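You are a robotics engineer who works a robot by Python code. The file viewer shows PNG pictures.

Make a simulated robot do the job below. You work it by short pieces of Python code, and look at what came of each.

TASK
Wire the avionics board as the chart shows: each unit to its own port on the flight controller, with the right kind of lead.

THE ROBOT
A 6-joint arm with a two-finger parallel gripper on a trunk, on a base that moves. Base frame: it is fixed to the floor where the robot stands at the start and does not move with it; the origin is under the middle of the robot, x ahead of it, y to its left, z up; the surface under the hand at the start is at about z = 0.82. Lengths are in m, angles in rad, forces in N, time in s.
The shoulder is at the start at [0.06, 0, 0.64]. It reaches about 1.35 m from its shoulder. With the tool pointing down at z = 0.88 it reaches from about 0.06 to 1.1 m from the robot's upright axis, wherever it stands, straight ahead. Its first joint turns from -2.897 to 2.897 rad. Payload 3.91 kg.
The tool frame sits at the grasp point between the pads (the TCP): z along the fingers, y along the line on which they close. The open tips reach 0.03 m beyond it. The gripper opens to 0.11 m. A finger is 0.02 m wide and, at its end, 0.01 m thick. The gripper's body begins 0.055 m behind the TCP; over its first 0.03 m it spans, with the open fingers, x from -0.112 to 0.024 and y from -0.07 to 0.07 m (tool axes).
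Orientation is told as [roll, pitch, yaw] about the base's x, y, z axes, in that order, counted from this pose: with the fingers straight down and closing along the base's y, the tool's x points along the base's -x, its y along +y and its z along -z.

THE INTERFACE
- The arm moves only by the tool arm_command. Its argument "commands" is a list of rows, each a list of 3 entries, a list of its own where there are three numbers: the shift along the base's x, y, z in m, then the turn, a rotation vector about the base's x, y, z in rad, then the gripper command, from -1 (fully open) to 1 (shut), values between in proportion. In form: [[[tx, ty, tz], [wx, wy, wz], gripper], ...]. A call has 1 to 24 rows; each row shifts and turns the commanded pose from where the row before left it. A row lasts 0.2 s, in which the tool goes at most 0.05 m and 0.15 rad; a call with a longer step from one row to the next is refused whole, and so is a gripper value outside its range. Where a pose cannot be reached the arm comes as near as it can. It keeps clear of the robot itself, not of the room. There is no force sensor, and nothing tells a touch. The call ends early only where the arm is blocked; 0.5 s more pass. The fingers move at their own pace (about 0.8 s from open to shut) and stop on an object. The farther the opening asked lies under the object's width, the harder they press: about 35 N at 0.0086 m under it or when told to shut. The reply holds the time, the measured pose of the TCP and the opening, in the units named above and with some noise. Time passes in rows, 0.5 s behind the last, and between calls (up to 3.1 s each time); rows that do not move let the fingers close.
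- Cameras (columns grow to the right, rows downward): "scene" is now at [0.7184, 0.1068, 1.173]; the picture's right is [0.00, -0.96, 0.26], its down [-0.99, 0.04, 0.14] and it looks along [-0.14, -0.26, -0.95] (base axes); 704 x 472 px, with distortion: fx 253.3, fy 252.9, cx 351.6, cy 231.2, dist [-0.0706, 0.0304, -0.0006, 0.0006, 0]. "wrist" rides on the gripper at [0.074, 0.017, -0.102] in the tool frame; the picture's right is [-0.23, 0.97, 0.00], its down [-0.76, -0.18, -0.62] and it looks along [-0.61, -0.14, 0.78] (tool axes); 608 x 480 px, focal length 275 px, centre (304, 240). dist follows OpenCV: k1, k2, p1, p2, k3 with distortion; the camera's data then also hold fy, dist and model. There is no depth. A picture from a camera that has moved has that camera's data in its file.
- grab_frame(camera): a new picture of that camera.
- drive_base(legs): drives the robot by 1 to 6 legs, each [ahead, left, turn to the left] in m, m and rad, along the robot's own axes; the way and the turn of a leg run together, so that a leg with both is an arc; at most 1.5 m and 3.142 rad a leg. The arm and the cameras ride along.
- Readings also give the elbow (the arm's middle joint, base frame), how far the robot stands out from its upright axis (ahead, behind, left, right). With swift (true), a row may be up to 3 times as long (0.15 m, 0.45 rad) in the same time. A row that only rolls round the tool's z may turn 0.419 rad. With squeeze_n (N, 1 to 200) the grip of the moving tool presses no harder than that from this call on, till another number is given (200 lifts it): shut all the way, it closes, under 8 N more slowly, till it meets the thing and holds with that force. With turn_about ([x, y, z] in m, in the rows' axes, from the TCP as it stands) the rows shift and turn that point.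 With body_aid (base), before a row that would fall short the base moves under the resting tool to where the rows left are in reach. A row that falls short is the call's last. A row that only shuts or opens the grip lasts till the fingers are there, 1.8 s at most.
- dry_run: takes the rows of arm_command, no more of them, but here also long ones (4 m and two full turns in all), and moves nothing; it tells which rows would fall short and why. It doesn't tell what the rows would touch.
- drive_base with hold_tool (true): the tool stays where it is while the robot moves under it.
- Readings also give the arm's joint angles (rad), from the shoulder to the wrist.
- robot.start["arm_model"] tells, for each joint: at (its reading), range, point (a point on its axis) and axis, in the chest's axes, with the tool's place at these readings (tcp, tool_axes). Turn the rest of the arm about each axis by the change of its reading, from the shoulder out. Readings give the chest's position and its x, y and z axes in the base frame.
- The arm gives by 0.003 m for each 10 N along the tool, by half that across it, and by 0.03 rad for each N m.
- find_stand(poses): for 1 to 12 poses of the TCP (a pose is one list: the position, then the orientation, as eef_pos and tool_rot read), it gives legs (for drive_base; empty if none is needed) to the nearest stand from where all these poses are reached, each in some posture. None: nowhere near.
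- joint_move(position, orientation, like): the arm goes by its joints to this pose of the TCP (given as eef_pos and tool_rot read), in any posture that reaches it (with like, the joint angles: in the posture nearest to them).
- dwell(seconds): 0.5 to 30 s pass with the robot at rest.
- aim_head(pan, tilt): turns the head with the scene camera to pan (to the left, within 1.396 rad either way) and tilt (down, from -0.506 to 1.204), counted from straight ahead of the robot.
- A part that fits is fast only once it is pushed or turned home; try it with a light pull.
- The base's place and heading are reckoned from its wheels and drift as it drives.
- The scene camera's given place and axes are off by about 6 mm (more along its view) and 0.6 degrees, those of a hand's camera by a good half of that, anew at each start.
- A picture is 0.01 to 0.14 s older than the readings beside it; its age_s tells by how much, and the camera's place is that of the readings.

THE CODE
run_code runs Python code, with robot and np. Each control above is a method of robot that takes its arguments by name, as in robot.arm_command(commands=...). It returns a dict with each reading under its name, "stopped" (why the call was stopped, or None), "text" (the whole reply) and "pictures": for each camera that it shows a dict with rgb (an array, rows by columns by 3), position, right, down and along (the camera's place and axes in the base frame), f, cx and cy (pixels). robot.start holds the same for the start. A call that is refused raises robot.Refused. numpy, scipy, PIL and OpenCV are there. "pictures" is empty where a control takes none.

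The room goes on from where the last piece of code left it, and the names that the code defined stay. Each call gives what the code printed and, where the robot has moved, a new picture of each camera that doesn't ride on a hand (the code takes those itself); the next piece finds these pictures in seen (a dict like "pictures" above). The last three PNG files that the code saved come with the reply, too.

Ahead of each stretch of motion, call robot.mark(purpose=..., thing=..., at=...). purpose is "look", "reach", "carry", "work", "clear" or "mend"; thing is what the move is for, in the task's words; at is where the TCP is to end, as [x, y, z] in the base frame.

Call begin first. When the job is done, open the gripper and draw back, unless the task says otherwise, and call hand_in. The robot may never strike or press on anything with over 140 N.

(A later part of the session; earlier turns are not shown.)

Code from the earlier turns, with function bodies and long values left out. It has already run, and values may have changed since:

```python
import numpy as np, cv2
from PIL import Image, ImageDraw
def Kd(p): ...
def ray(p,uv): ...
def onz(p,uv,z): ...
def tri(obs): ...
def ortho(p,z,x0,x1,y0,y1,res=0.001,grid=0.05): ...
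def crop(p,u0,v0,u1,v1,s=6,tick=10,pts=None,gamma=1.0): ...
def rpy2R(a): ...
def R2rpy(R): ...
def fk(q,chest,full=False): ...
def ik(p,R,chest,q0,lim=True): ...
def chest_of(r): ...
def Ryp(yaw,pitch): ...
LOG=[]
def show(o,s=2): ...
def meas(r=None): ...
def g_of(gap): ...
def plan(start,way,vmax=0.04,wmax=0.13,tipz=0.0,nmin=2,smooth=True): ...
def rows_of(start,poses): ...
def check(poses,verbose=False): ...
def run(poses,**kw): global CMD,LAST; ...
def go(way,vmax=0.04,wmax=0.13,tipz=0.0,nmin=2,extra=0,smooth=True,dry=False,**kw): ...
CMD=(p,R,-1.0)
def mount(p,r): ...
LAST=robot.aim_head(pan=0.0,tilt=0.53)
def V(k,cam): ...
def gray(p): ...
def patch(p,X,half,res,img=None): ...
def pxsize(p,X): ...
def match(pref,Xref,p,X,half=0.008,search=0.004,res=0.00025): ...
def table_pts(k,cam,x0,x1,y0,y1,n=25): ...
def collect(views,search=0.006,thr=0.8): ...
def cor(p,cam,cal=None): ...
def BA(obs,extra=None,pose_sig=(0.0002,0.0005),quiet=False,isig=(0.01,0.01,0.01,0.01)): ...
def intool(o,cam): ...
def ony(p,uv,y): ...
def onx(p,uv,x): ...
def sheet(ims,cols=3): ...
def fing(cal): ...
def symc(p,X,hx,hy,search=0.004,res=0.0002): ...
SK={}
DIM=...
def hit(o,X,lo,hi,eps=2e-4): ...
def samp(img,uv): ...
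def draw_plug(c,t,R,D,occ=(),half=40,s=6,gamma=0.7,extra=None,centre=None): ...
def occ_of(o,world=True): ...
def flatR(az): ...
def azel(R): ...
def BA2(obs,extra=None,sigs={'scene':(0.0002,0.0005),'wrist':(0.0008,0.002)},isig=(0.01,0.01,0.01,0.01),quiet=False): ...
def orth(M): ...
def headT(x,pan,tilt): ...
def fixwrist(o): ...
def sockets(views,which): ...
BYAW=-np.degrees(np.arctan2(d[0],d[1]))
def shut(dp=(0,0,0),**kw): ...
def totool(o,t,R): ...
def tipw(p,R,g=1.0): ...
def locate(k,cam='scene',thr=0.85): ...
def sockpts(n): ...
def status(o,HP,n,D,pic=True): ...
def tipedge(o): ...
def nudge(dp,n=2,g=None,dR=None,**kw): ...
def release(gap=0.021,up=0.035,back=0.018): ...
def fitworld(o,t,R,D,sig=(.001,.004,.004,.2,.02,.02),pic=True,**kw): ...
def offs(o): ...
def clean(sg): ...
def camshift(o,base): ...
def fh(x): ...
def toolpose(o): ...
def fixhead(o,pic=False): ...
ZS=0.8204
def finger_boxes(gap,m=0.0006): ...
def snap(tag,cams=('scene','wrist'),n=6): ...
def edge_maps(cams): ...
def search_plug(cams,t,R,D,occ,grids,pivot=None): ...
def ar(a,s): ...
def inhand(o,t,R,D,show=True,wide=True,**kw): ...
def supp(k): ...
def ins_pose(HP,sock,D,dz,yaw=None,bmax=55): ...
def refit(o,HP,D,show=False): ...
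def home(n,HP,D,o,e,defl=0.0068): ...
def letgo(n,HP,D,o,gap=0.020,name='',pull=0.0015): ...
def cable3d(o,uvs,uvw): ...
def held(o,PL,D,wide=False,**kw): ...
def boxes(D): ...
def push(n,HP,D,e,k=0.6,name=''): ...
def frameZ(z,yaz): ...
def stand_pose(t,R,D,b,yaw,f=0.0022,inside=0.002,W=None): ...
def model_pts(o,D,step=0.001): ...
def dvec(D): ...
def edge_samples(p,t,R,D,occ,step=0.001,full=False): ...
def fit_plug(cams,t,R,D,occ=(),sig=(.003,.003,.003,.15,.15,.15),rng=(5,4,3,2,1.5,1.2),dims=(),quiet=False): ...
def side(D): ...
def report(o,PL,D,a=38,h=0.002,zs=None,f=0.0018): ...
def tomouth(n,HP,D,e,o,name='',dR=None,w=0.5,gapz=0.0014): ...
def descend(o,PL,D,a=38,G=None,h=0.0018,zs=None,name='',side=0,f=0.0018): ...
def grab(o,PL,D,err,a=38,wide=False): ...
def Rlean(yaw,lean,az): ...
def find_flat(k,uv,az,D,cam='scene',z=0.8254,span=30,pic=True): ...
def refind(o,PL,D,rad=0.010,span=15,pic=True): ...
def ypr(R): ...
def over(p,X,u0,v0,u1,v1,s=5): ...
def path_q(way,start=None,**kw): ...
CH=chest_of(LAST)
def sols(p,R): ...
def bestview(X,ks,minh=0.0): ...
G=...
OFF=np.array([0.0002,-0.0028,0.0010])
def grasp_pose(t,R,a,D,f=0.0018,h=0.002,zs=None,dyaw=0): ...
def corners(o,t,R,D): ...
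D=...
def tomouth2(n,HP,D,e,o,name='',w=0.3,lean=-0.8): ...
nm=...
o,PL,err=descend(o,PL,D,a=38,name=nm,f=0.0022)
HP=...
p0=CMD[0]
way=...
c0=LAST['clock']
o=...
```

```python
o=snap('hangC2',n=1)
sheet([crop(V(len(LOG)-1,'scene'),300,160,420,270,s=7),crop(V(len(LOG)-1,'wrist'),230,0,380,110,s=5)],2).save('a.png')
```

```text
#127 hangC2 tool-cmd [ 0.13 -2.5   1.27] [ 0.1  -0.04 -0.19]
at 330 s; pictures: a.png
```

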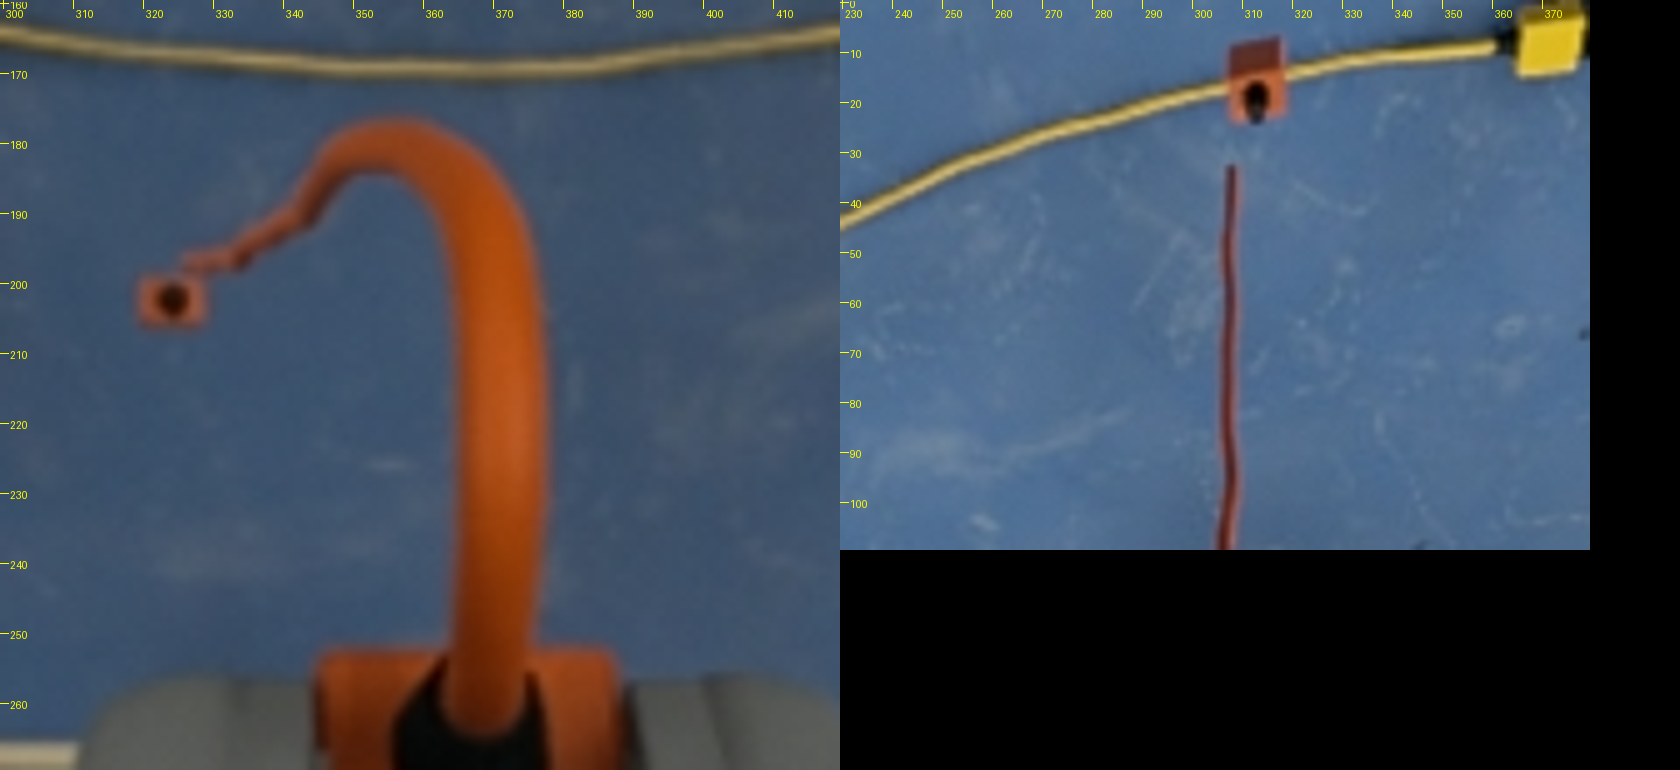

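```python
X=tri([(V(127,'scene'),(324.2,202.3)),(V(127,'wrist'),(312.7,18.3))])[0]; print('rear face',X)
ztd=1.215-(X[2]-0.026-0.8204); print('touch at',ztd)
ztd=float(np.clip(ztd,1.115,1.16))
pi_,Ri=ins_pose(HP,SK['uGREEN'],D,0.011)
way=[tipw([0.385,0.305,ztd+0.03],Ryp(0,-30)),tipw([0.36,0.30,ztd-0.012],Ryp(0,-32)),tipw([0.33,0.275,ztd-0.06],Ryp(0,-36)),tipw([0.335,0.16,1.005],Ryp(0,-44)),tipw([0.38,0.02,0.94],Ryp(0,-50)),(pi_-OFF+[-0.002,0.004,0.028],Ri,1.0),(pi_-OFF,Ri,1.0)]
go(way,tipz=0.03,vmax=0.023,extra=1)
o=snap('hoverGREEN'); HP=refit(o,HP,D); e=status(o,HP,'uGREEN',D); Image.fromarray(o['wrist']['rgb']).save('w.png')
```

```text
rear face [0.39810974 0.32117814 0.97551996]
touch at 1.0858800365737342
rows 28 margin [1.83 1.07 0.19 1.93 0.47 1.78] maxstep [0.05 0.03 0.07 0.05 0.05 0.05] end [-0.48 -0.37  0.    2.37 -0.93  0.49  1.2 ]
t 340.3 err mm [-0.4 -2.2  0.9] deg [ 0.49 -0.23  0.02] gap 0.0127 q [-0.483, -0.38, 0.0, 2.372, -0.929, 0.492, 1.204]
#128 hoverGREEN tool-cmd [ 1.13 -2.71  1.14] [ 0.49 -0.25 -0.1 ]
fit n [46, 49] rms 0.3 move [ 0.  -0.  -0.5] [ 0.   0.7 -0.3] sd [0.06 0.08 0.07] [0.2 0.3 0.4] 
in hand [ 6.28  0.35 37.17] angle 52.3 tip [12.53  0.31 42.01]
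tip - socket mm [ 0.95  0.33 11.78] axis lean deg [-0.5  0.2] yaw 0.4
at 340 s; pictures: scene, a.png, w.png
```

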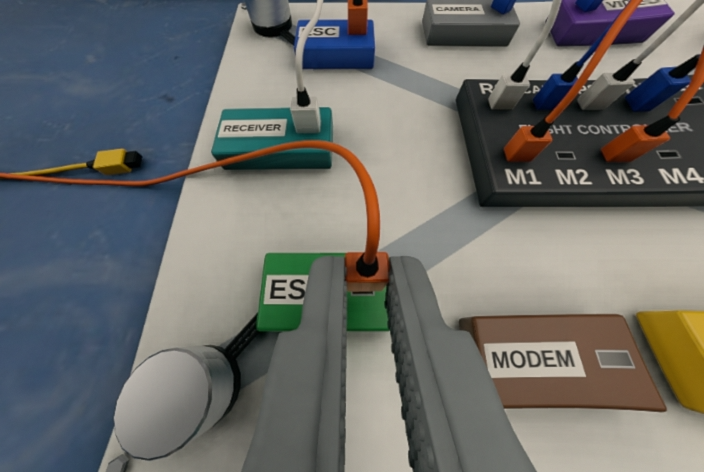

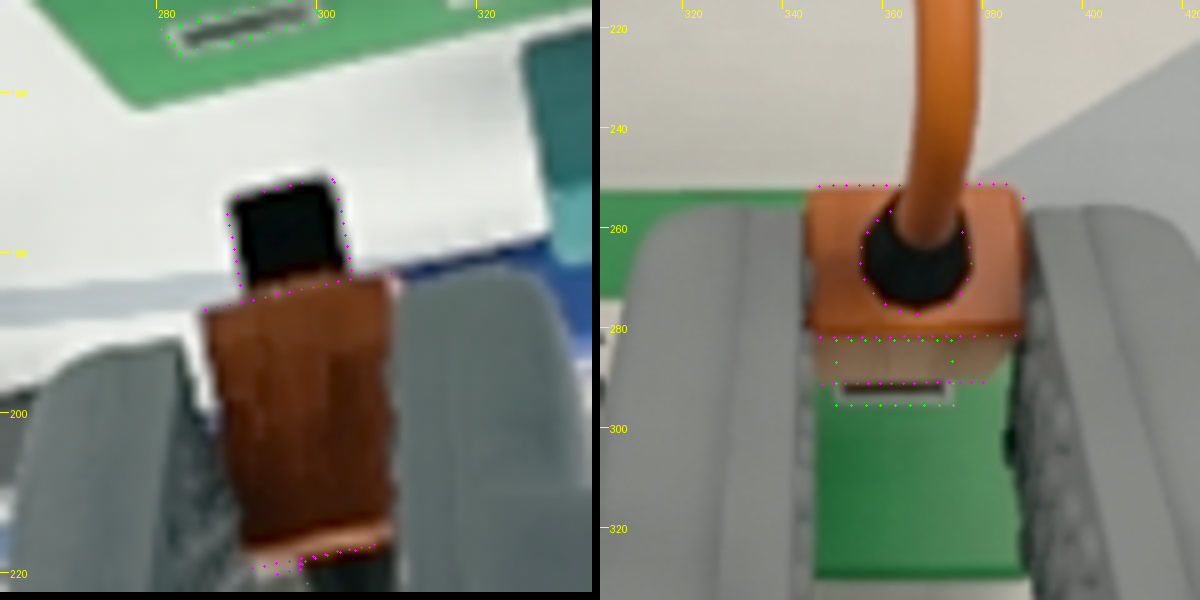

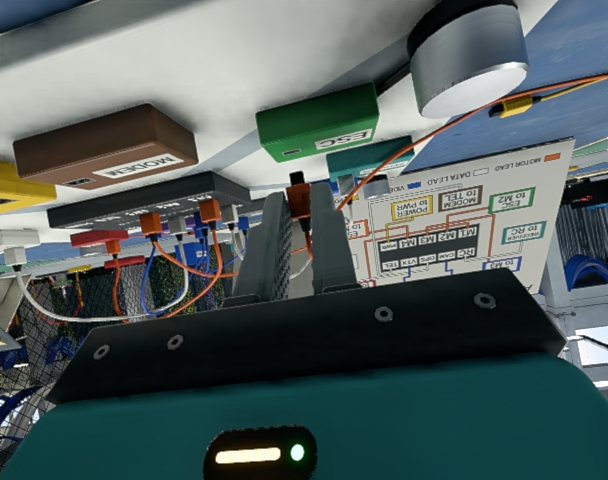

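```python
nm='orange motor lead, green ESC plug'
print(onz(V(128,'scene'),[(2,176),(60,180),(130,183)],0.8225))
o,e=tomouth2('uGREEN',HP,D,e,o,name=nm)
ok=False
if abs(e[:2]).max()<0.0011 and e[2]>0.0003: o,e,ok=push('uGREEN',HP,D,e,k=0.8,name=nm)
print(ok)
```

```text
[[0.48431686 0.19429121 0.8225    ]
 [0.48128949 0.15787294 0.8225    ]
 [0.47797034 0.10875477 0.8225    ]]
dR [0. 0. 0.]
t 341.5 err mm [ 0.3 -1.4  1.5] deg [ 0.49 -0.23  0.02] gap 0.0127 q [-0.483, -0.375, 0.0, 2.388, -0.96, 0.478, 1.241]
#129 mouthuGREEN tool-cmd [ 1.1  -2.88  1.48] [ 0.51 -0.25 -0.09]
tip - socket mm [ 0.25 -0.13  1.78] axis lean deg [-0.5  0.2] yaw 0.4
t 342.5 err mm [ 0.  -2.   4.4] deg [ 0.52 -0.64 -0.11] gap 0.0127 q [-0.485, -0.372, 0.0, 2.4, -1.0, 0.469, 1.283]
#130 enteruGREEN tool-cmd [ 0.77 -2.86  4.08] [ 0.54 -0.73 -0.06]
tip - socket mm [ 0.02  0.02 -2.98] axis lean deg [-0.   0.3] yaw 0.5
t 343.4 err mm [-0.2 -1.6  7.2] deg [ 0.56 -1.44  0.04] gap 0.0127 q [-0.487, -0.37, 0.0, 2.412, -1.052, 0.459, 1.337]
#131 homeuGREEN tool-cmd [ 0.31 -2.72  7.93] [ 0.57 -1.45 -0.03]
tip - socket mm [ 0.01  0.19 -7.75] axis lean deg [0.7 0.3] yaw 0.5
True
at 343 s; pictures: scene, a.png
```

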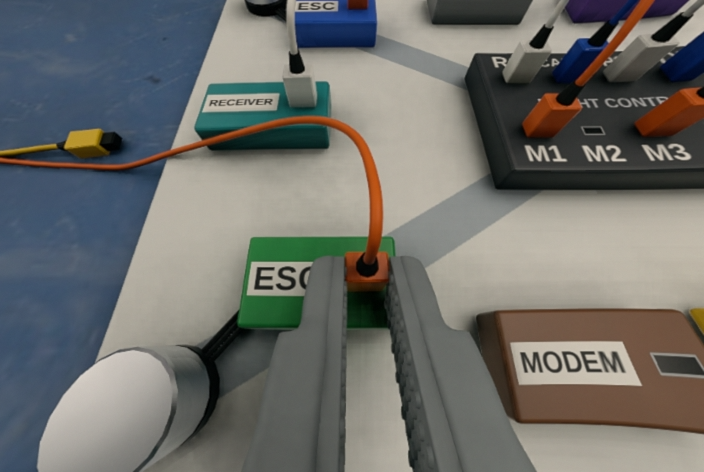

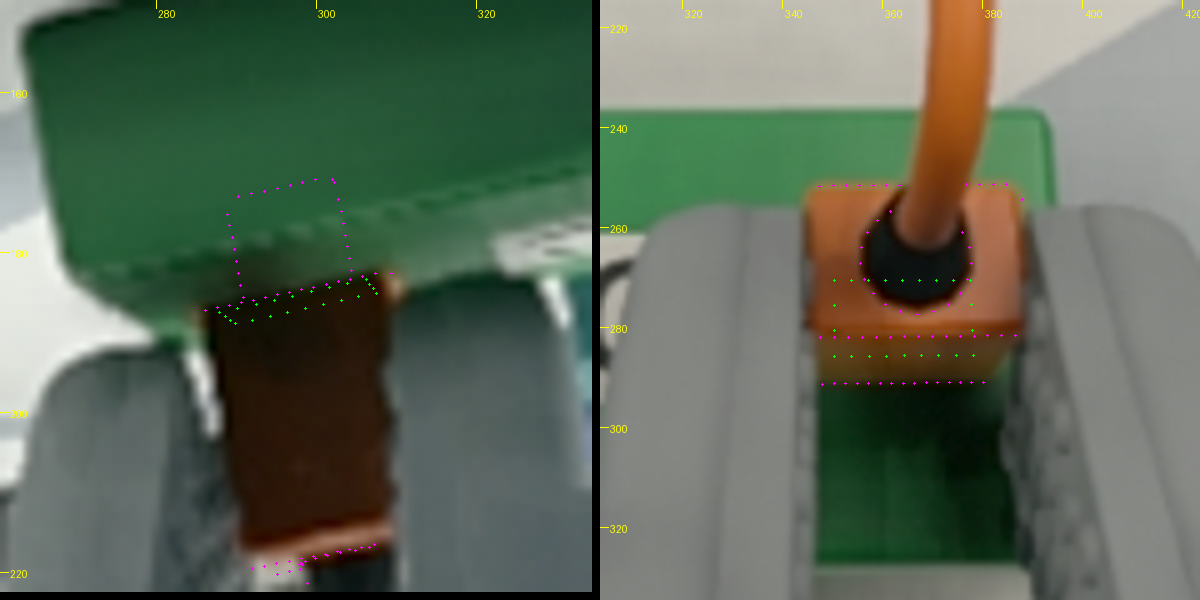

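```python
out=letgo('uGREEN',HP,D,o,gap=0.021,name=nm)
if out is not None:
    nm='orange motor lead, M2 plug'
    robot.mark(purpose='reach',thing=nm,at=[0.485,0.235,0.85])
    go([out,tipw([0.385,0.04,0.955],Ryp(-25,-27),G),tipw([0.44,0.17,0.945],Ryp(-72,10),G),tipw([0.478,0.22,0.895],Ryp(-93,30),G)],tipz=0.03,extra=1)
    o=snap('hoverCb'); show(o,2)
```

```text
t 344.3 err mm [ 0.2 -1.8 -0.4] deg [ 0.39 -0.23 -0.17] gap 0.0127 q [-0.485, -0.368, 0.0, 2.402, -0.995, 0.469, 1.279]
#132 pulluGREEN tool-cmd [ 0.98 -2.64  0.17] [ 0.46 -0.23 -0.11]
tip - socket mm [-0.08  0.17 -7.63] axis lean deg [-0.5  0.2] yaw 0.4
t 344.9 err mm [-0.7 -1.   0.6] deg [ 0.46 -0.18 -0.08] gap 0.021 q [-0.485, -0.368, 0.0, 2.4, -0.984, 0.473, 1.271]
rows 20 margin [2.22 1.06 0.17 1.88 0.65 1.1 ] maxstep [0.04 0.06 0.09 0.12 0.15 0.09] end [-0.49  0.1   0.    1.79  0.52  1.03  1.9 ]
t 349.4 err mm [ 0.4  0.4 -0.4] deg [-0.19  0.21 -0.51] gap 0.024 q [-0.496, 0.093, 0.0, 1.792, 0.517, 1.025, 1.913]
#133 hoverCb tool-cmd [ 1.02 -1.43 -0.5 ] [-0.21  0.25 -0.51]
at 349 s; pictures: scene, s.png, w.png
```

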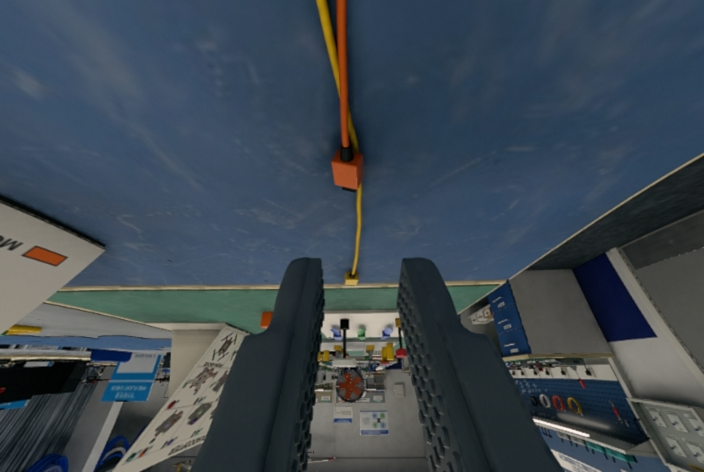

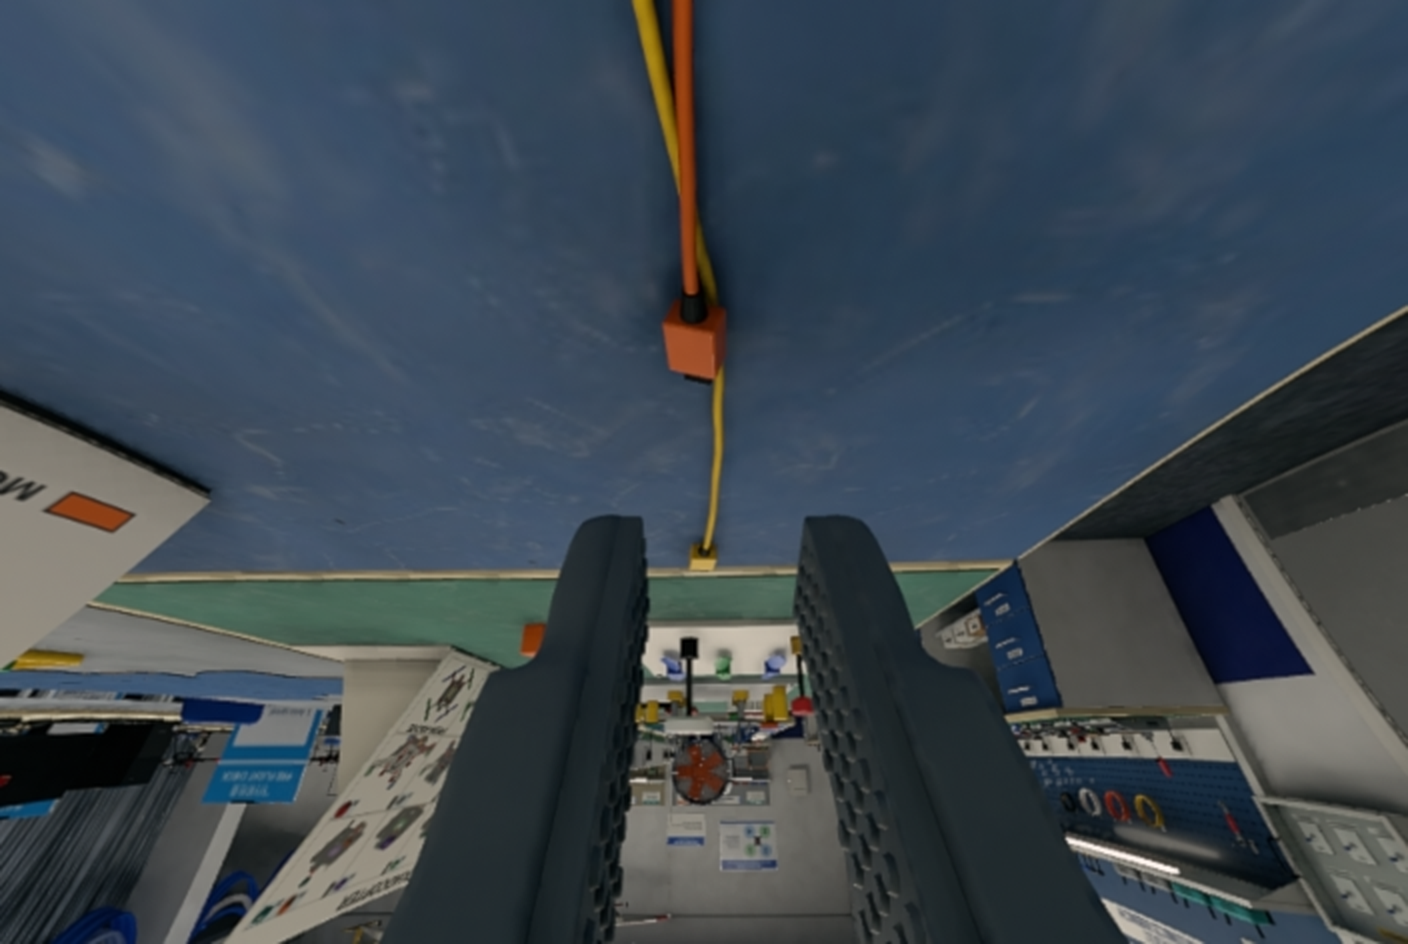

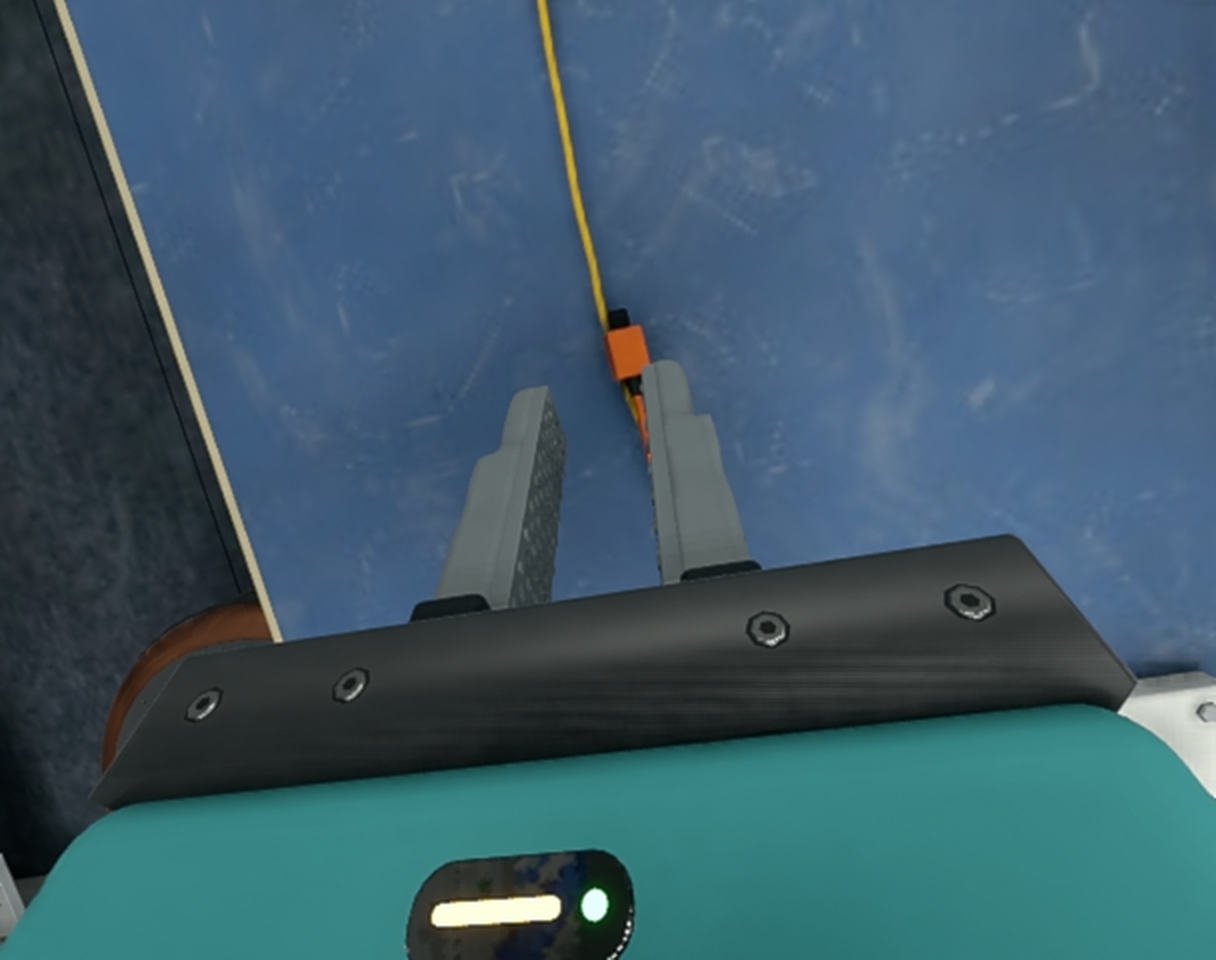

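```python
X=tri([(V(133,'scene'),(346.5,153)),(V(133,'wrist'),(315.5,190))])[0]; print(X)
cams=[cor(o[c],c) for c in ('wrist','scene')]; occ=occ_of(o)
t=np.array([X[0],X[1]+0.019,0.827]); R=flatR(87)
t,R,sc=search_plug(cams,t,R,D,occ,{0:ar(.002,.001),1:ar(.002,.0007),2:ar(.003,.001),3:np.radians(ar(6,3)),5:np.radians(ar(30,5))})
PL=fitworld(o,t,R,D,sig=(.002,.002,.002,.1,.1,.2),rng=(2,1.5,1.2,1.0))
print(onz(V(133,'scene'),[(348,120),(356,145),(359,190),(358,230)],0.8222)); print(onz(V(133,'wrist'),[(298,140),(303,163),(313,197),(320,215)],0.8222))
```

```text
[0.48443592 0.22502499 0.826642  ]
fit n [99, 128] rms 0.3 move [ 0.1  0.1 -0.4] [-0.9 -0.7  5. ] sd [0.14 0.06 0.09] [0.3 0.5 0.6] 
plug [484.9 244.6 827.2] [ 89.4  -0.6 -20. ]
[[0.48272377 0.20945542 0.8222    ]
 [0.47962426 0.22410265 0.8222    ]
 [0.47905657 0.25944476 0.8222    ]
 [0.48112072 0.30822732 0.8222    ]]
[[0.48038588 0.26624639 0.8222    ]
 [0.47972749 0.24822456 0.8222    ]
 [0.48077654 0.22027983 0.8222    ]
 [0.48269502 0.20477641 0.8222    ]]
at 349 s; pictures: a.png
```

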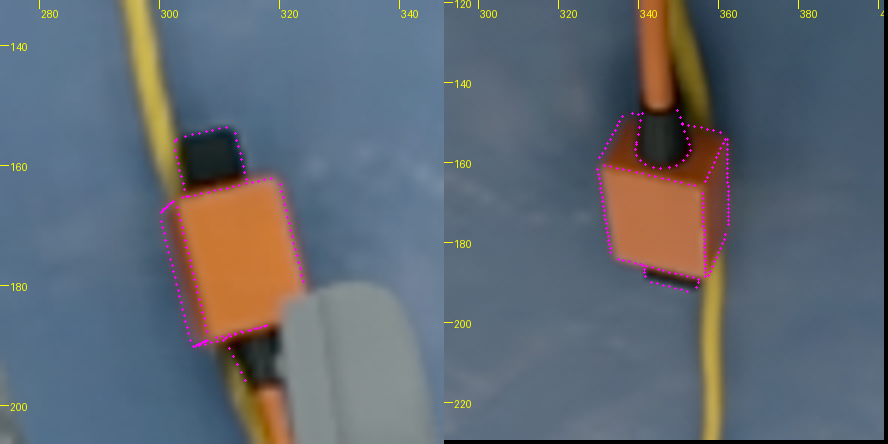

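```python
PF=(np.array([PL[0][0],PL[0][1],0.8253]),flatR(89.4)); A_=35.5
p1,Rg=grasp_pose(*PF,A_,D,f=-0.003,h=0.0042); p2,_=grasp_pose(PF[0]+[0.018,0,0],PF[1],A_,D,f=0.0022,h=0.002)
off=np.array([0.0003,-0.0015,0.0005])
robot.mark(purpose='reach',thing=nm,at=[float(v) for v in p2])
ps=plan(CMD,[(p1-off+[0,0,0.02],Rg,G),(p1-off,Rg,G)],vmax=0.02,tipz=0.025)
ps+=[(p1-off+[d,0,0],Rg,G) for d in (0.003,0.009,0.015,0.020)]+[(p2-off+[0.001,0.001,0.001],Rg,G),(p2-off,Rg,G)]
run(ps)
o=snap('downCb'); PL=refind(o,(PF[0]+[0.015,0,0],PF[1]),D,rad=0.005,span=24); Image.fromarray(o['wrist']['rgb']).save('w.png')
```

```text
t 351.9 err mm [-0.   0.  -0.3] deg [-0.2   0.38 -0.23] gap 0.0238 q [-0.469, 0.171, 0.0, 1.845, 0.693, 0.932, 1.693]
#134 downCb tool-cmd [ 0.59 -0.79  0.88] [-0.11  0.35 -0.23]
fit n [94, 75] rms 0.3 move [ 0.  -0.1  0.1] [ 0.1 -0.4  0.6] sd [0.13 0.06 0.08] [0.3 0.5 0.5] 
plug [504.1 243.6 825.3] [74.5 -0.4 -0.6]
at 352 s; pictures: scene, a.png, w.png
```

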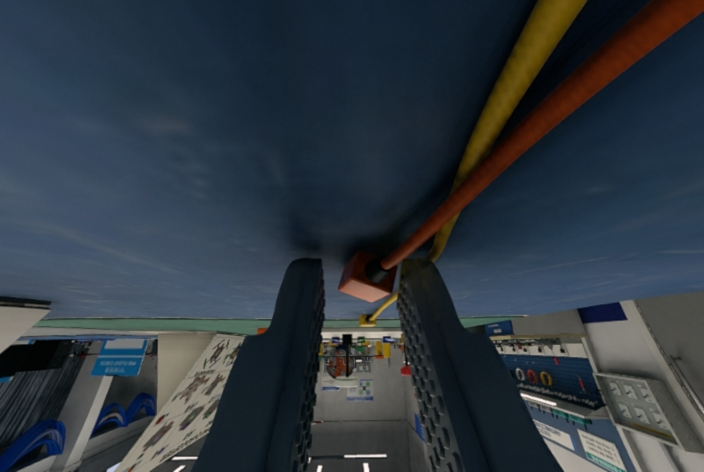

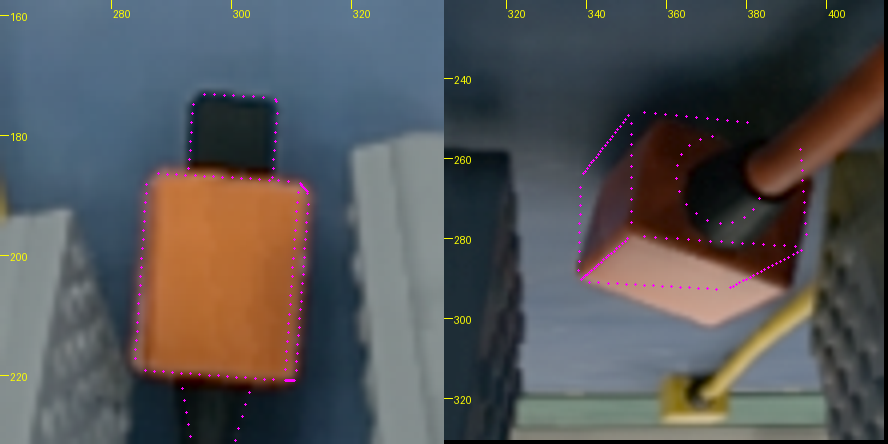

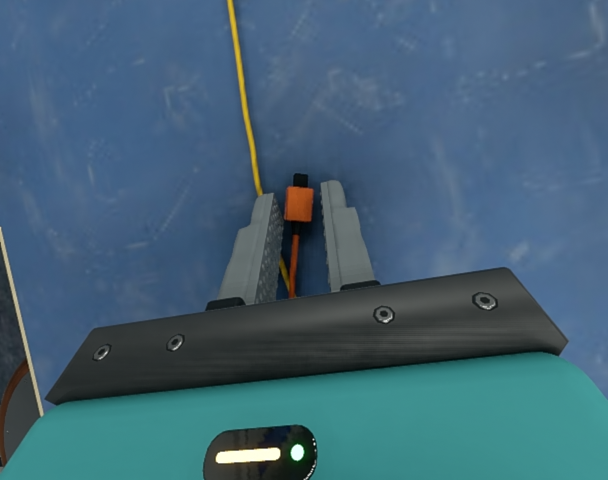

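```python
cams=[cor(o[c],c) for c in ('wrist','scene')]; occ=occ_of(o)
t,R,sc=search_plug(cams,PL[0]+[0,0,0.002],flatR(74.5),D,occ,{0:ar(.002,.0007),1:ar(.002,.0007),2:ar(.001,.001),3:np.radians(ar(6,3)),5:np.radians(ar(30,5))})
PL=fitworld(o,t,R,D,sig=(.002,.002,.002,.1,.1,.2),rng=(2,1.5,1.2,1.0))
import itertools
Cn=np.array([[sx*D['H']/2,sy*D['W']/2,sz] for sx in(-1,1) for sy in(-1,1) for sz in (0,-D['L'])]); W_=Cn@PL[1].T+PL[0]
tt,Rt=toolpose(o); print(np.c_[W_[:,2]-ZS,(W_-tt)@Rt]*1e3); print(LAST['finger_gap'])
```

```text
fit n [108, 108] rms 0.38 move [-0.5 -0.4 -0.2] [-0.8 -0.5  3.9] sd [0.07 0.06 0.07] [0.2 0.3 0.4] 
plug [503.8 243.6 827. ] [ 73.8  -0.6 -13.9]
[[  3.59721701   6.12711463  -6.89193105  38.96795832]
 [  3.79765499  -7.84302615 -11.64264403  28.83504696]
 [  0.26799862   1.29560102   6.12947884  39.52416021]
 [  0.46843661 -12.67453977   1.37876586  29.39124885]
 [ 13.01425637  11.168044    -4.68037636  30.98121575]
 [ 13.21469436  -2.80209678  -9.43108934  20.84830439]
 [  9.68503799   6.33653039   8.34103354  31.53741764]
 [  9.88547598  -7.63361039   3.59032056  21.40450627]]
0.0238
at 352 s; pictures: a.png
```

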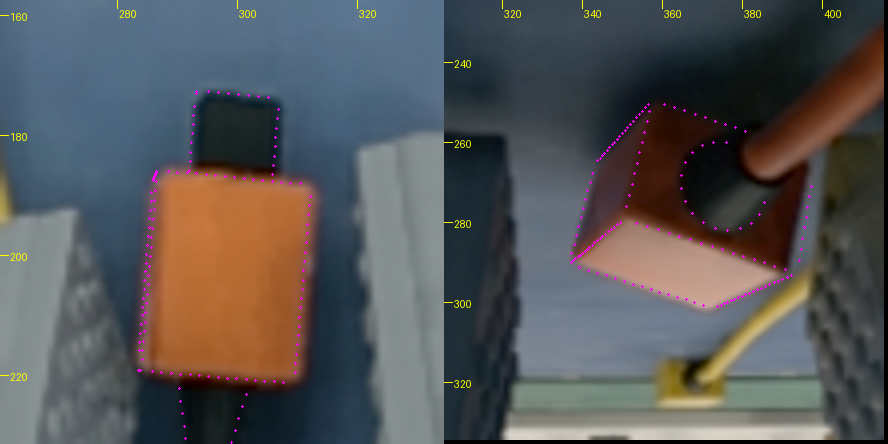

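```python
PF=(np.array([PL[0][0]-0.0012,PL[0][1],0.8253]),flatR(75))
pg,Rg=grasp_pose(*PF,A_,D,f=0.0022,h=0.002)
go([(pg-offs(o)+[-0.0005,0,0],Rg,G)],vmax=0.01,tipz=0.03)
o=snap('downCb2'); cams=[cor(o[c],c) for c in ('wrist','scene')]; occ=occ_of(o)
t,R,sc=search_plug(cams,*PF,D,occ,{0:ar(.002,.0007),1:ar(.002,.0007),2:ar(.001,.001),3:np.radians(ar(6,3)),5:np.radians(ar(20,5))})
PL,err=report(o,(t,R),D,A_,0.002,None,0.0022)
```

```text
rows 3 margin [2.36 1.59 0.66 2.17 1.08 1.07] maxstep [0.01 0.02 0.03 0.02 0.08 0.11] end [-0.5   0.13  0.    1.91  0.65  0.76  1.94]
t 353.3 err mm [-1.7 -0.6  1. ] deg [ 0.08  0.65 -0.13] gap 0.0238 q [-0.501, 0.12, 0.0, 1.909, 0.651, 0.764, 1.948]
#135 downCb2 tool-cmd [-0.28 -1.06  1.29] [ 0.05  0.55 -0.24]
fit n [134, 113] rms 0.29 move [-0.8  0.1  2. ] [-1.1 -1.3 -1. ] sd [0.06 0.05 0.06] [0.2 0.3 0.4] 
plug [502.1 246.8 825.3] [70.9 -1.3  1. ]
c1: s -3.7 depth 7.8 side 1.6 | c2 behind front 6.0 | z of c1 822.8
off [ 0.9 -4.1  0.4] yaw off 3.8
at 353 s; pictures: scene, a.png
```

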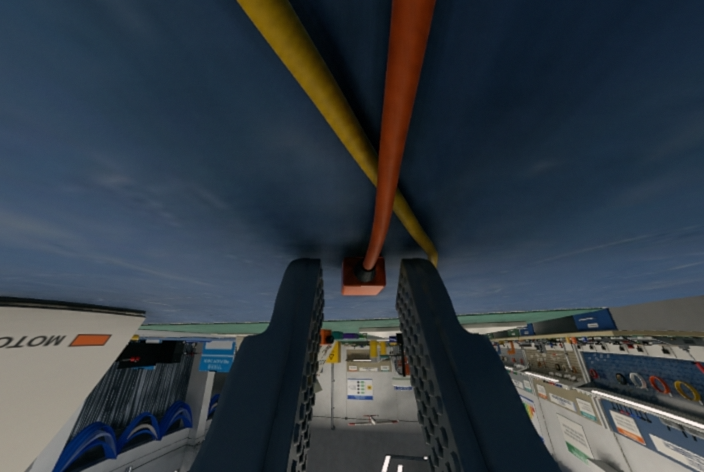

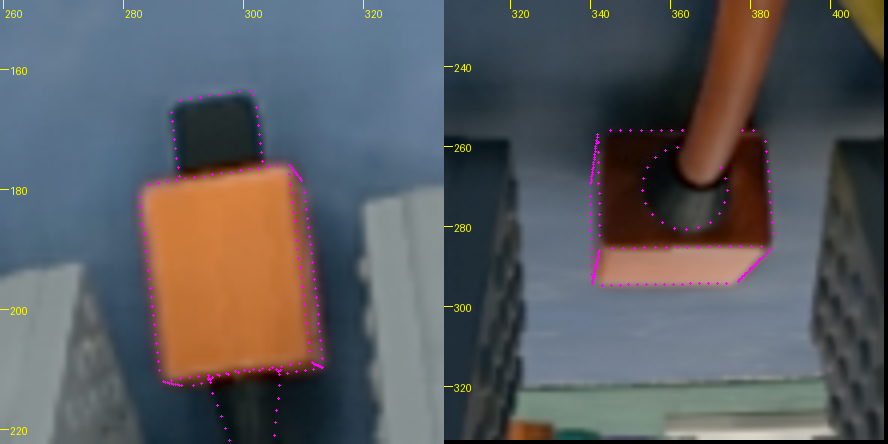

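```python
o,HP=grab(o,PL,D,err*[0.8,1.15,0.0])
```

```text
t 354.1 err mm [-0.4  0.5  1. ] deg [-0.01  0.29 -0.17] gap 0.0127 q [-0.508, 0.122, 0.0, 1.908, 0.646, 0.759, 1.953]
#136 shut tool-cmd [ 0.16 -1.4   0.81] [-0.08  0.33 -0.21]
expected angle 53.4 [ 7.2  0.  37.6]
fit n [69, 49] rms 0.28 move [-0.3  0.1  0.4] [ 0.6 -0.8 -0. ] sd [0.06 0.06 0.06] [0.2 0.2 0.5] 
in hand [ 8.83  0.09 38.55] angle 53.6 side tilt -0.6 twist -0.0 tip [15.18  0.01 43.25]
c1: s -2.4 depth 8.3 side 0.1 | c2 behind front 4.7 | z of c1 822.3
at 354 s; pictures: scene, a.png
```

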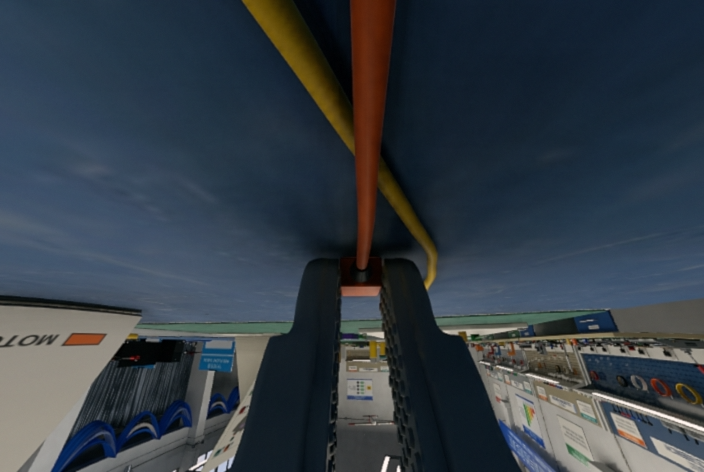

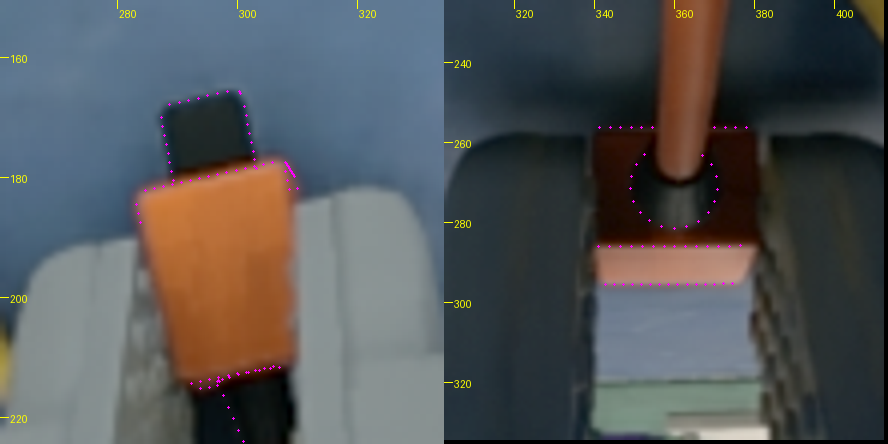

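```python
pi_,Ri=ins_pose(HP,SK['M2'],D,0.014,bmax=54); p0=CMD[0]
way=[(p0+[-0.001,-0.004,0.028],CMD[1],1.0),tipw([0.46,0.15,1.0],Ryp(-78,6)),tipw([0.385,0.01,1.085],Ryp(-30,-25)),tipw([0.415,-0.125,1.01],Ryp(-3,-45)),(pi_-OFF+[-0.022,0,0.04],Ryp(BYAW,-53),1.0),(pi_-OFF,Ri,1.0)]
robot.mark(purpose='carry',thing=nm,at=[float(v) for v in ins_pose(HP,SK['M2'],D,0)[0]])
go(way,tipz=0.03,vmax=0.03,extra=1)
o=snap('hoverM2'); HP=refit(o,HP,D); e=status(o,HP,'M2',D); Image.fromarray(o['wrist']['rgb']).save('w.png')
```

```text
rows 28 margin [2.26 1.04 0.23 2.22 0.49 0.98] maxstep [0.08 0.05 0.07 0.11 0.15 0.15] end [-0.11 -0.32  0.    2.33 -0.5   0.22  0.57]
t 361.0 err mm [-0.3 -2.5  0.6] deg [0.31 0.1  0.03] gap 0.0127 q [-0.103, -0.323, 0.0, 2.334, -0.469, 0.223, 0.541]
#137 hoverM2 tool-cmd [ 0.22 -3.12  1.08] [ 0.32  0.01 -0.1 ]
fit n [66, 47] rms 0.34 move [-0.1  0.1  0.5] [-0.2  0.4  0.3] sd [0.06 0.07 0.08] [0.2 0.3 0.4] 
in hand [ 9.16  0.21 38.95] angle 54.0 tip [15.56  0.15 43.59]
tip - socket mm [ 0.08 -0.04 13.57] axis lean deg [-0.5 -0.1] yaw -0.3
at 361 s; pictures: scene, a.png, w.png
```

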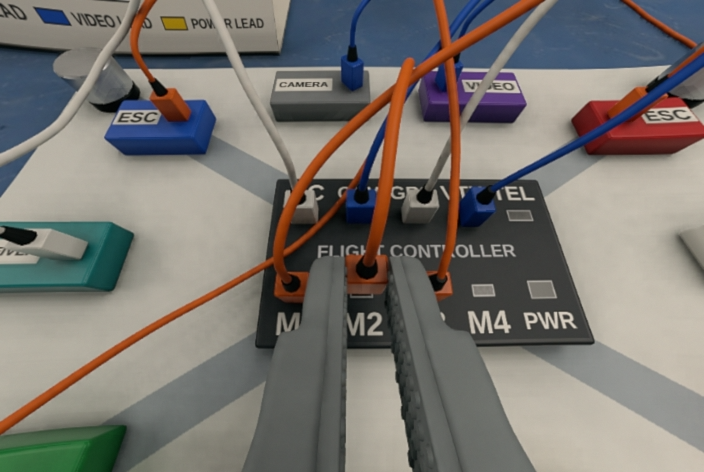

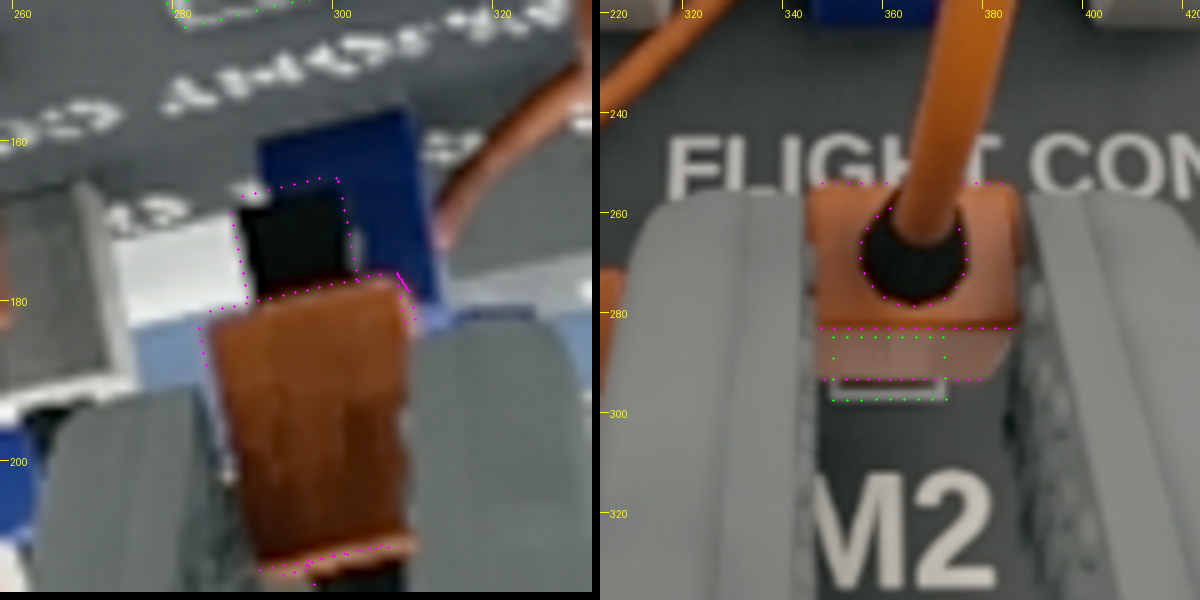

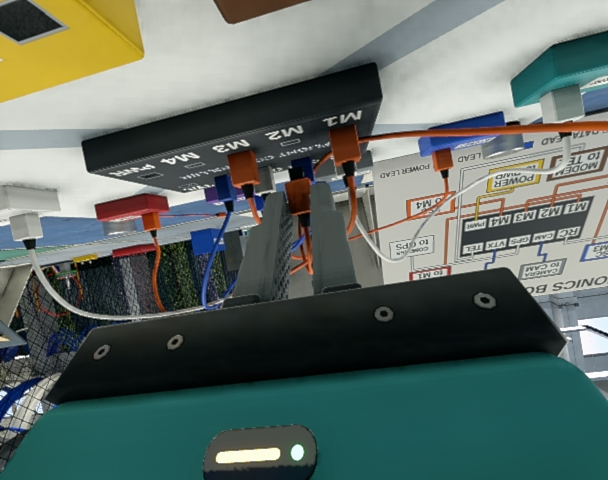

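```python
o,e=tomouth2('M2',HP,D,e+[0,0.0002,0.0003],o,name=nm)
ok=False
if abs(e[:2]).max()<0.0011 and e[2]>0.0003: o,e,ok=push('M2',HP,D,e,k=0.8,name=nm)
print(ok)
```

```text
dR [0. 0. 0.]
t 362.5 err mm [-1.8 -1.6  1.7] deg [ 0.27  0.05 -0.19] gap 0.0127 q [-0.103, -0.312, 0.0, 2.349, -0.529, 0.201, 0.602]
#138 mouthM2 tool-cmd [ 0.86 -2.77  1.62] [ 0.31  0.04 -0.13]
tip - socket mm [0.62 0.04 1.65] axis lean deg [-0.5 -0.1] yaw -0.4
t 363.6 err mm [ 0.1 -1.   4.8] deg [ 0.33 -0.35 -0.03] gap 0.0127 q [-0.103, -0.311, 0.0, 2.361, -0.579, 0.182, 0.651]
#139 enterM2 tool-cmd [ 0.65 -2.78  3.93] [ 0.36 -0.39 -0.06]
tip - socket mm [ 0.2   0.06 -3.3 ] axis lean deg [-0.1 -0. ] yaw -0.3
t 364.6 err mm [-1.5 -2.2  5.9] deg [ 0.42 -0.82 -0.01] gap 0.0127 q [-0.101, -0.307, 0.0, 2.372, -0.649, 0.161, 0.723]
#140 homeM2 tool-cmd [ 0.26 -3.01  7.15] [ 0.44 -0.91  0.  ]
tip - socket mm [ 0.16 -0.09 -8.61] axis lean deg [0.5 0. ] yaw -0.2
True
at 365 s; pictures: scene, a.png
```

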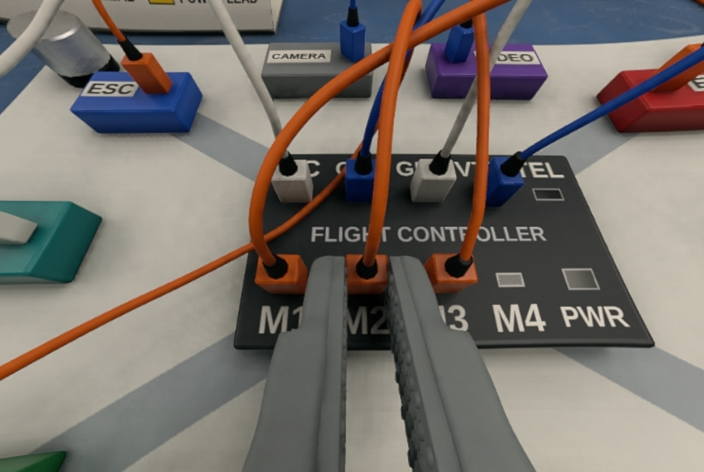

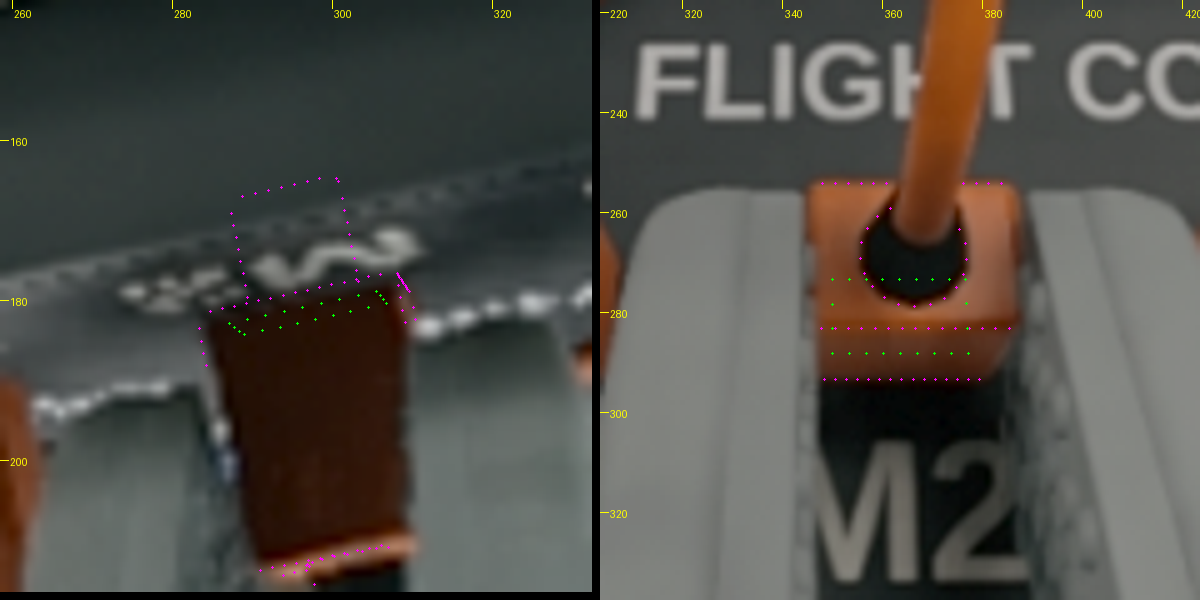

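```python
q0=np.array(LAST['joint angles'])
cA=tri([(V(105,'wrist'),(395.5,269)),(V(91,'wrist'),(131,270))]); print('chart top right',cA)
CHT=np.array([[0.7055,-0.097,0.82],cA[0]]); 
def chartdist(P):
    a,b=CHT; u=(b-a); L=np.linalg.norm(u); u=u/L; out=[]
    for p in P:
        s=np.clip((p-a)@u,0,L); y=np.clip(p[1],a[1],0.33); c=a+u*s; c[1]=y; out.append(np.linalg.norm(p-c))
    return min(out)
def clear(p,R):
    s=sols(p,R); r=[]
    for q in s[:2]:
        t,Rr,J=fk(np.array(q),CH,True); P=np.vstack([np.linspace(J[3],J[4],8),np.linspace(J[4],J[5],15),np.linspace(J[5],t,8)]); r.append((q,round(chartdist(P),3)))
    return r
Dd=DIM['data']
for pit in (-35,-45,-50): print(pit,clear(*tipw([0.9337,-0.10,0.83],Ryp(88.4,pit))[:2]))
for X in ([0.88,-0.40,0.83],[0.87,-0.45,0.83]): print(X,clear(*tipw(X,Ryp(80,38))[:2]))
for n in ('uMODEM','uPOWER'):
    for pit in (-58,-60,-62,-65): print(n,pit,sols(*tipw(SK[n]+[0,0,0.002],Ryp(0,pit))[:2])[:1])
ortho(V(105,'scene'),0.822,0.68,1.0,-0.6,0.0,res=0.001).save('a.png')
```

```text
chart top right (array([ 0.84879116, -0.10143208,  1.08776687]), [array([-0.06,  0.85]), array([ 0.08, -0.71])])
-35 [([0.04, 0.84, 0.0, 0.78, -2.53, -1.53, 1.54], np.float64(0.139)), ([0.04, 0.84, 0.0, 0.78, 0.61, 1.53, -1.6], np.float64(0.139))]
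-45 [([0.07, 0.84, 0.0, 0.83, -2.36, -1.53, 1.48], np.float64(0.165)), ([0.07, 0.84, 0.0, 0.83, 0.79, 1.53, -1.66], np.float64(0.165))]
-50 [([0.08, 0.84, 0.0, 0.85, -2.27, -1.53, 1.45], np.float64(0.173)), ([0.08, 0.84, 0.0, 0.85, 0.87, 1.53, -1.69], np.float64(0.173))]
[0.88, -0.4, 0.83] [([0.06, 0.78, 0.0, 0.91, -0.66, 1.55, -1.4], np.float64(0.156)), ([0.06, 0.78, 0.0, 0.91, 2.48, -1.56, 1.74], np.float64(0.156))]
[0.87, -0.45, 0.83] [([0.11, 0.76, 0.0, 0.94, -0.66, 1.51, -1.44], np.float64(0.201)), ([0.11, 0.76, 0.0, 0.94, 2.48, -1.51, 1.7], np.float64(0.201))]
uMODEM -58 [[-0.2, -0.5, 0.0, 2.54, -1.05, 0.2, 1.15]]
uMODEM -60 [[-0.2, -0.5, 0.0, 2.56, -1.28, 0.19, 1.38]]
uMODEM -62 []
uMODEM -65 []
uPOWER -58 [[-0.01, -0.52, 0.0, 2.55, -0.19, 0.1, 0.2]]
uPOWER -60 [[-0.01, -0.52, 0.0, 2.56, -0.36, 0.06, 0.37]]
uPOWER -62 []
uPOWER -65 []
at 365 s; pictures: a.png
```

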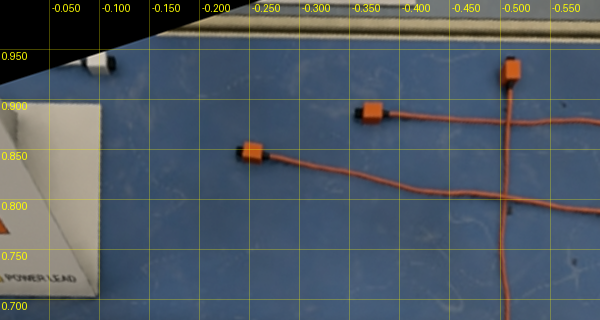

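```python
out=letgo('M2',HP,D,o,gap=0.019,name=nm)
if out is not None:
    D=DIM['data']; PL=(np.array([0.9337,-0.1084,0.8253]),flatR(-91.6)); nm='white data lead for the MODEM'
    def rev(PL,D): return PL[0]-PL[1][:,2]*D['L'],flatR(azel(PL[1])[0]+180)
    pg,Rg=grasp_pose(*rev(PL,D),-42,D,f=0.001); G=g_of(0.023)
    robot.mark(purpose='reach',thing=nm,at=[float(v) for v in pg])
    go([out,tipw([0.415,-0.17,0.955],Ryp(0,-50),g_of(0.019)),tipw([0.43,-0.23,1.09],Ryp(6,-42),G),tipw([0.66,-0.33,1.11],Ryp(38,-36),G),tipw([0.88,-0.23,0.97],Ryp(80,-42),G),(pg+[0,-0.003,0.036]-OFF,Rg,G)],tipz=0.03,vmax=0.045,extra=1)
    o=snap('hoverW3'); PL=refind(o,PL,D,rad=0.005,span=9); Image.fromarray(o['wrist']['rgb']).save('w.png')
```

```text
t 365.5 err mm [ 0.2 -1.1 -0.2] deg [ 0.14  0.05 -0.31] gap 0.0127 q [-0.106, -0.305, 0.0, 2.365, -0.621, 0.185, 0.695]
#141 pullM2 tool-cmd [ 0.79 -2.71 -0.  ] [ 0.15  0.01 -0.29]
tip - socket mm [ 0.07 -0.11 -8.53] axis lean deg [-0.5 -0.3] yaw -0.5
t 366.3 err mm [-1.5 -0.3  1.3] deg [ 0.14  0.05 -0.31] gap 0.0186 q [-0.11, -0.309, 0.0, 2.365, -0.618, 0.19, 0.693]
rows 25 margin [2.53 1.02 0.2  2.13 0.39 1.4 ] maxstep [0.1  0.1  0.12 0.17 0.13 0.22] end [ 0.06  0.84  0.    0.75  0.73  1.57 -1.6 ]
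t 373.6 err mm [0.2 0.3 1.2] deg [-0.04  0.47 -0.49] gap 0.0229 q [0.058, 0.815, 0.0, 0.778, 0.733, 1.564, -1.595]
#142 hoverW3 tool-cmd [ 0.12 -1.2   1.76] [ 0.06  0.43 -0.52]
fit n [120, 87] rms 0.33 move [0.2 0.2 0.2] [0.9 0.9 0.6] sd [0.08 0.04 0.05] [0.2 0.3 0.5] 
plug [ 933.6 -109.2  825.5] [-90.7   0.9  -0.6]
at 374 s; pictures: scene, a.png, w.png
```

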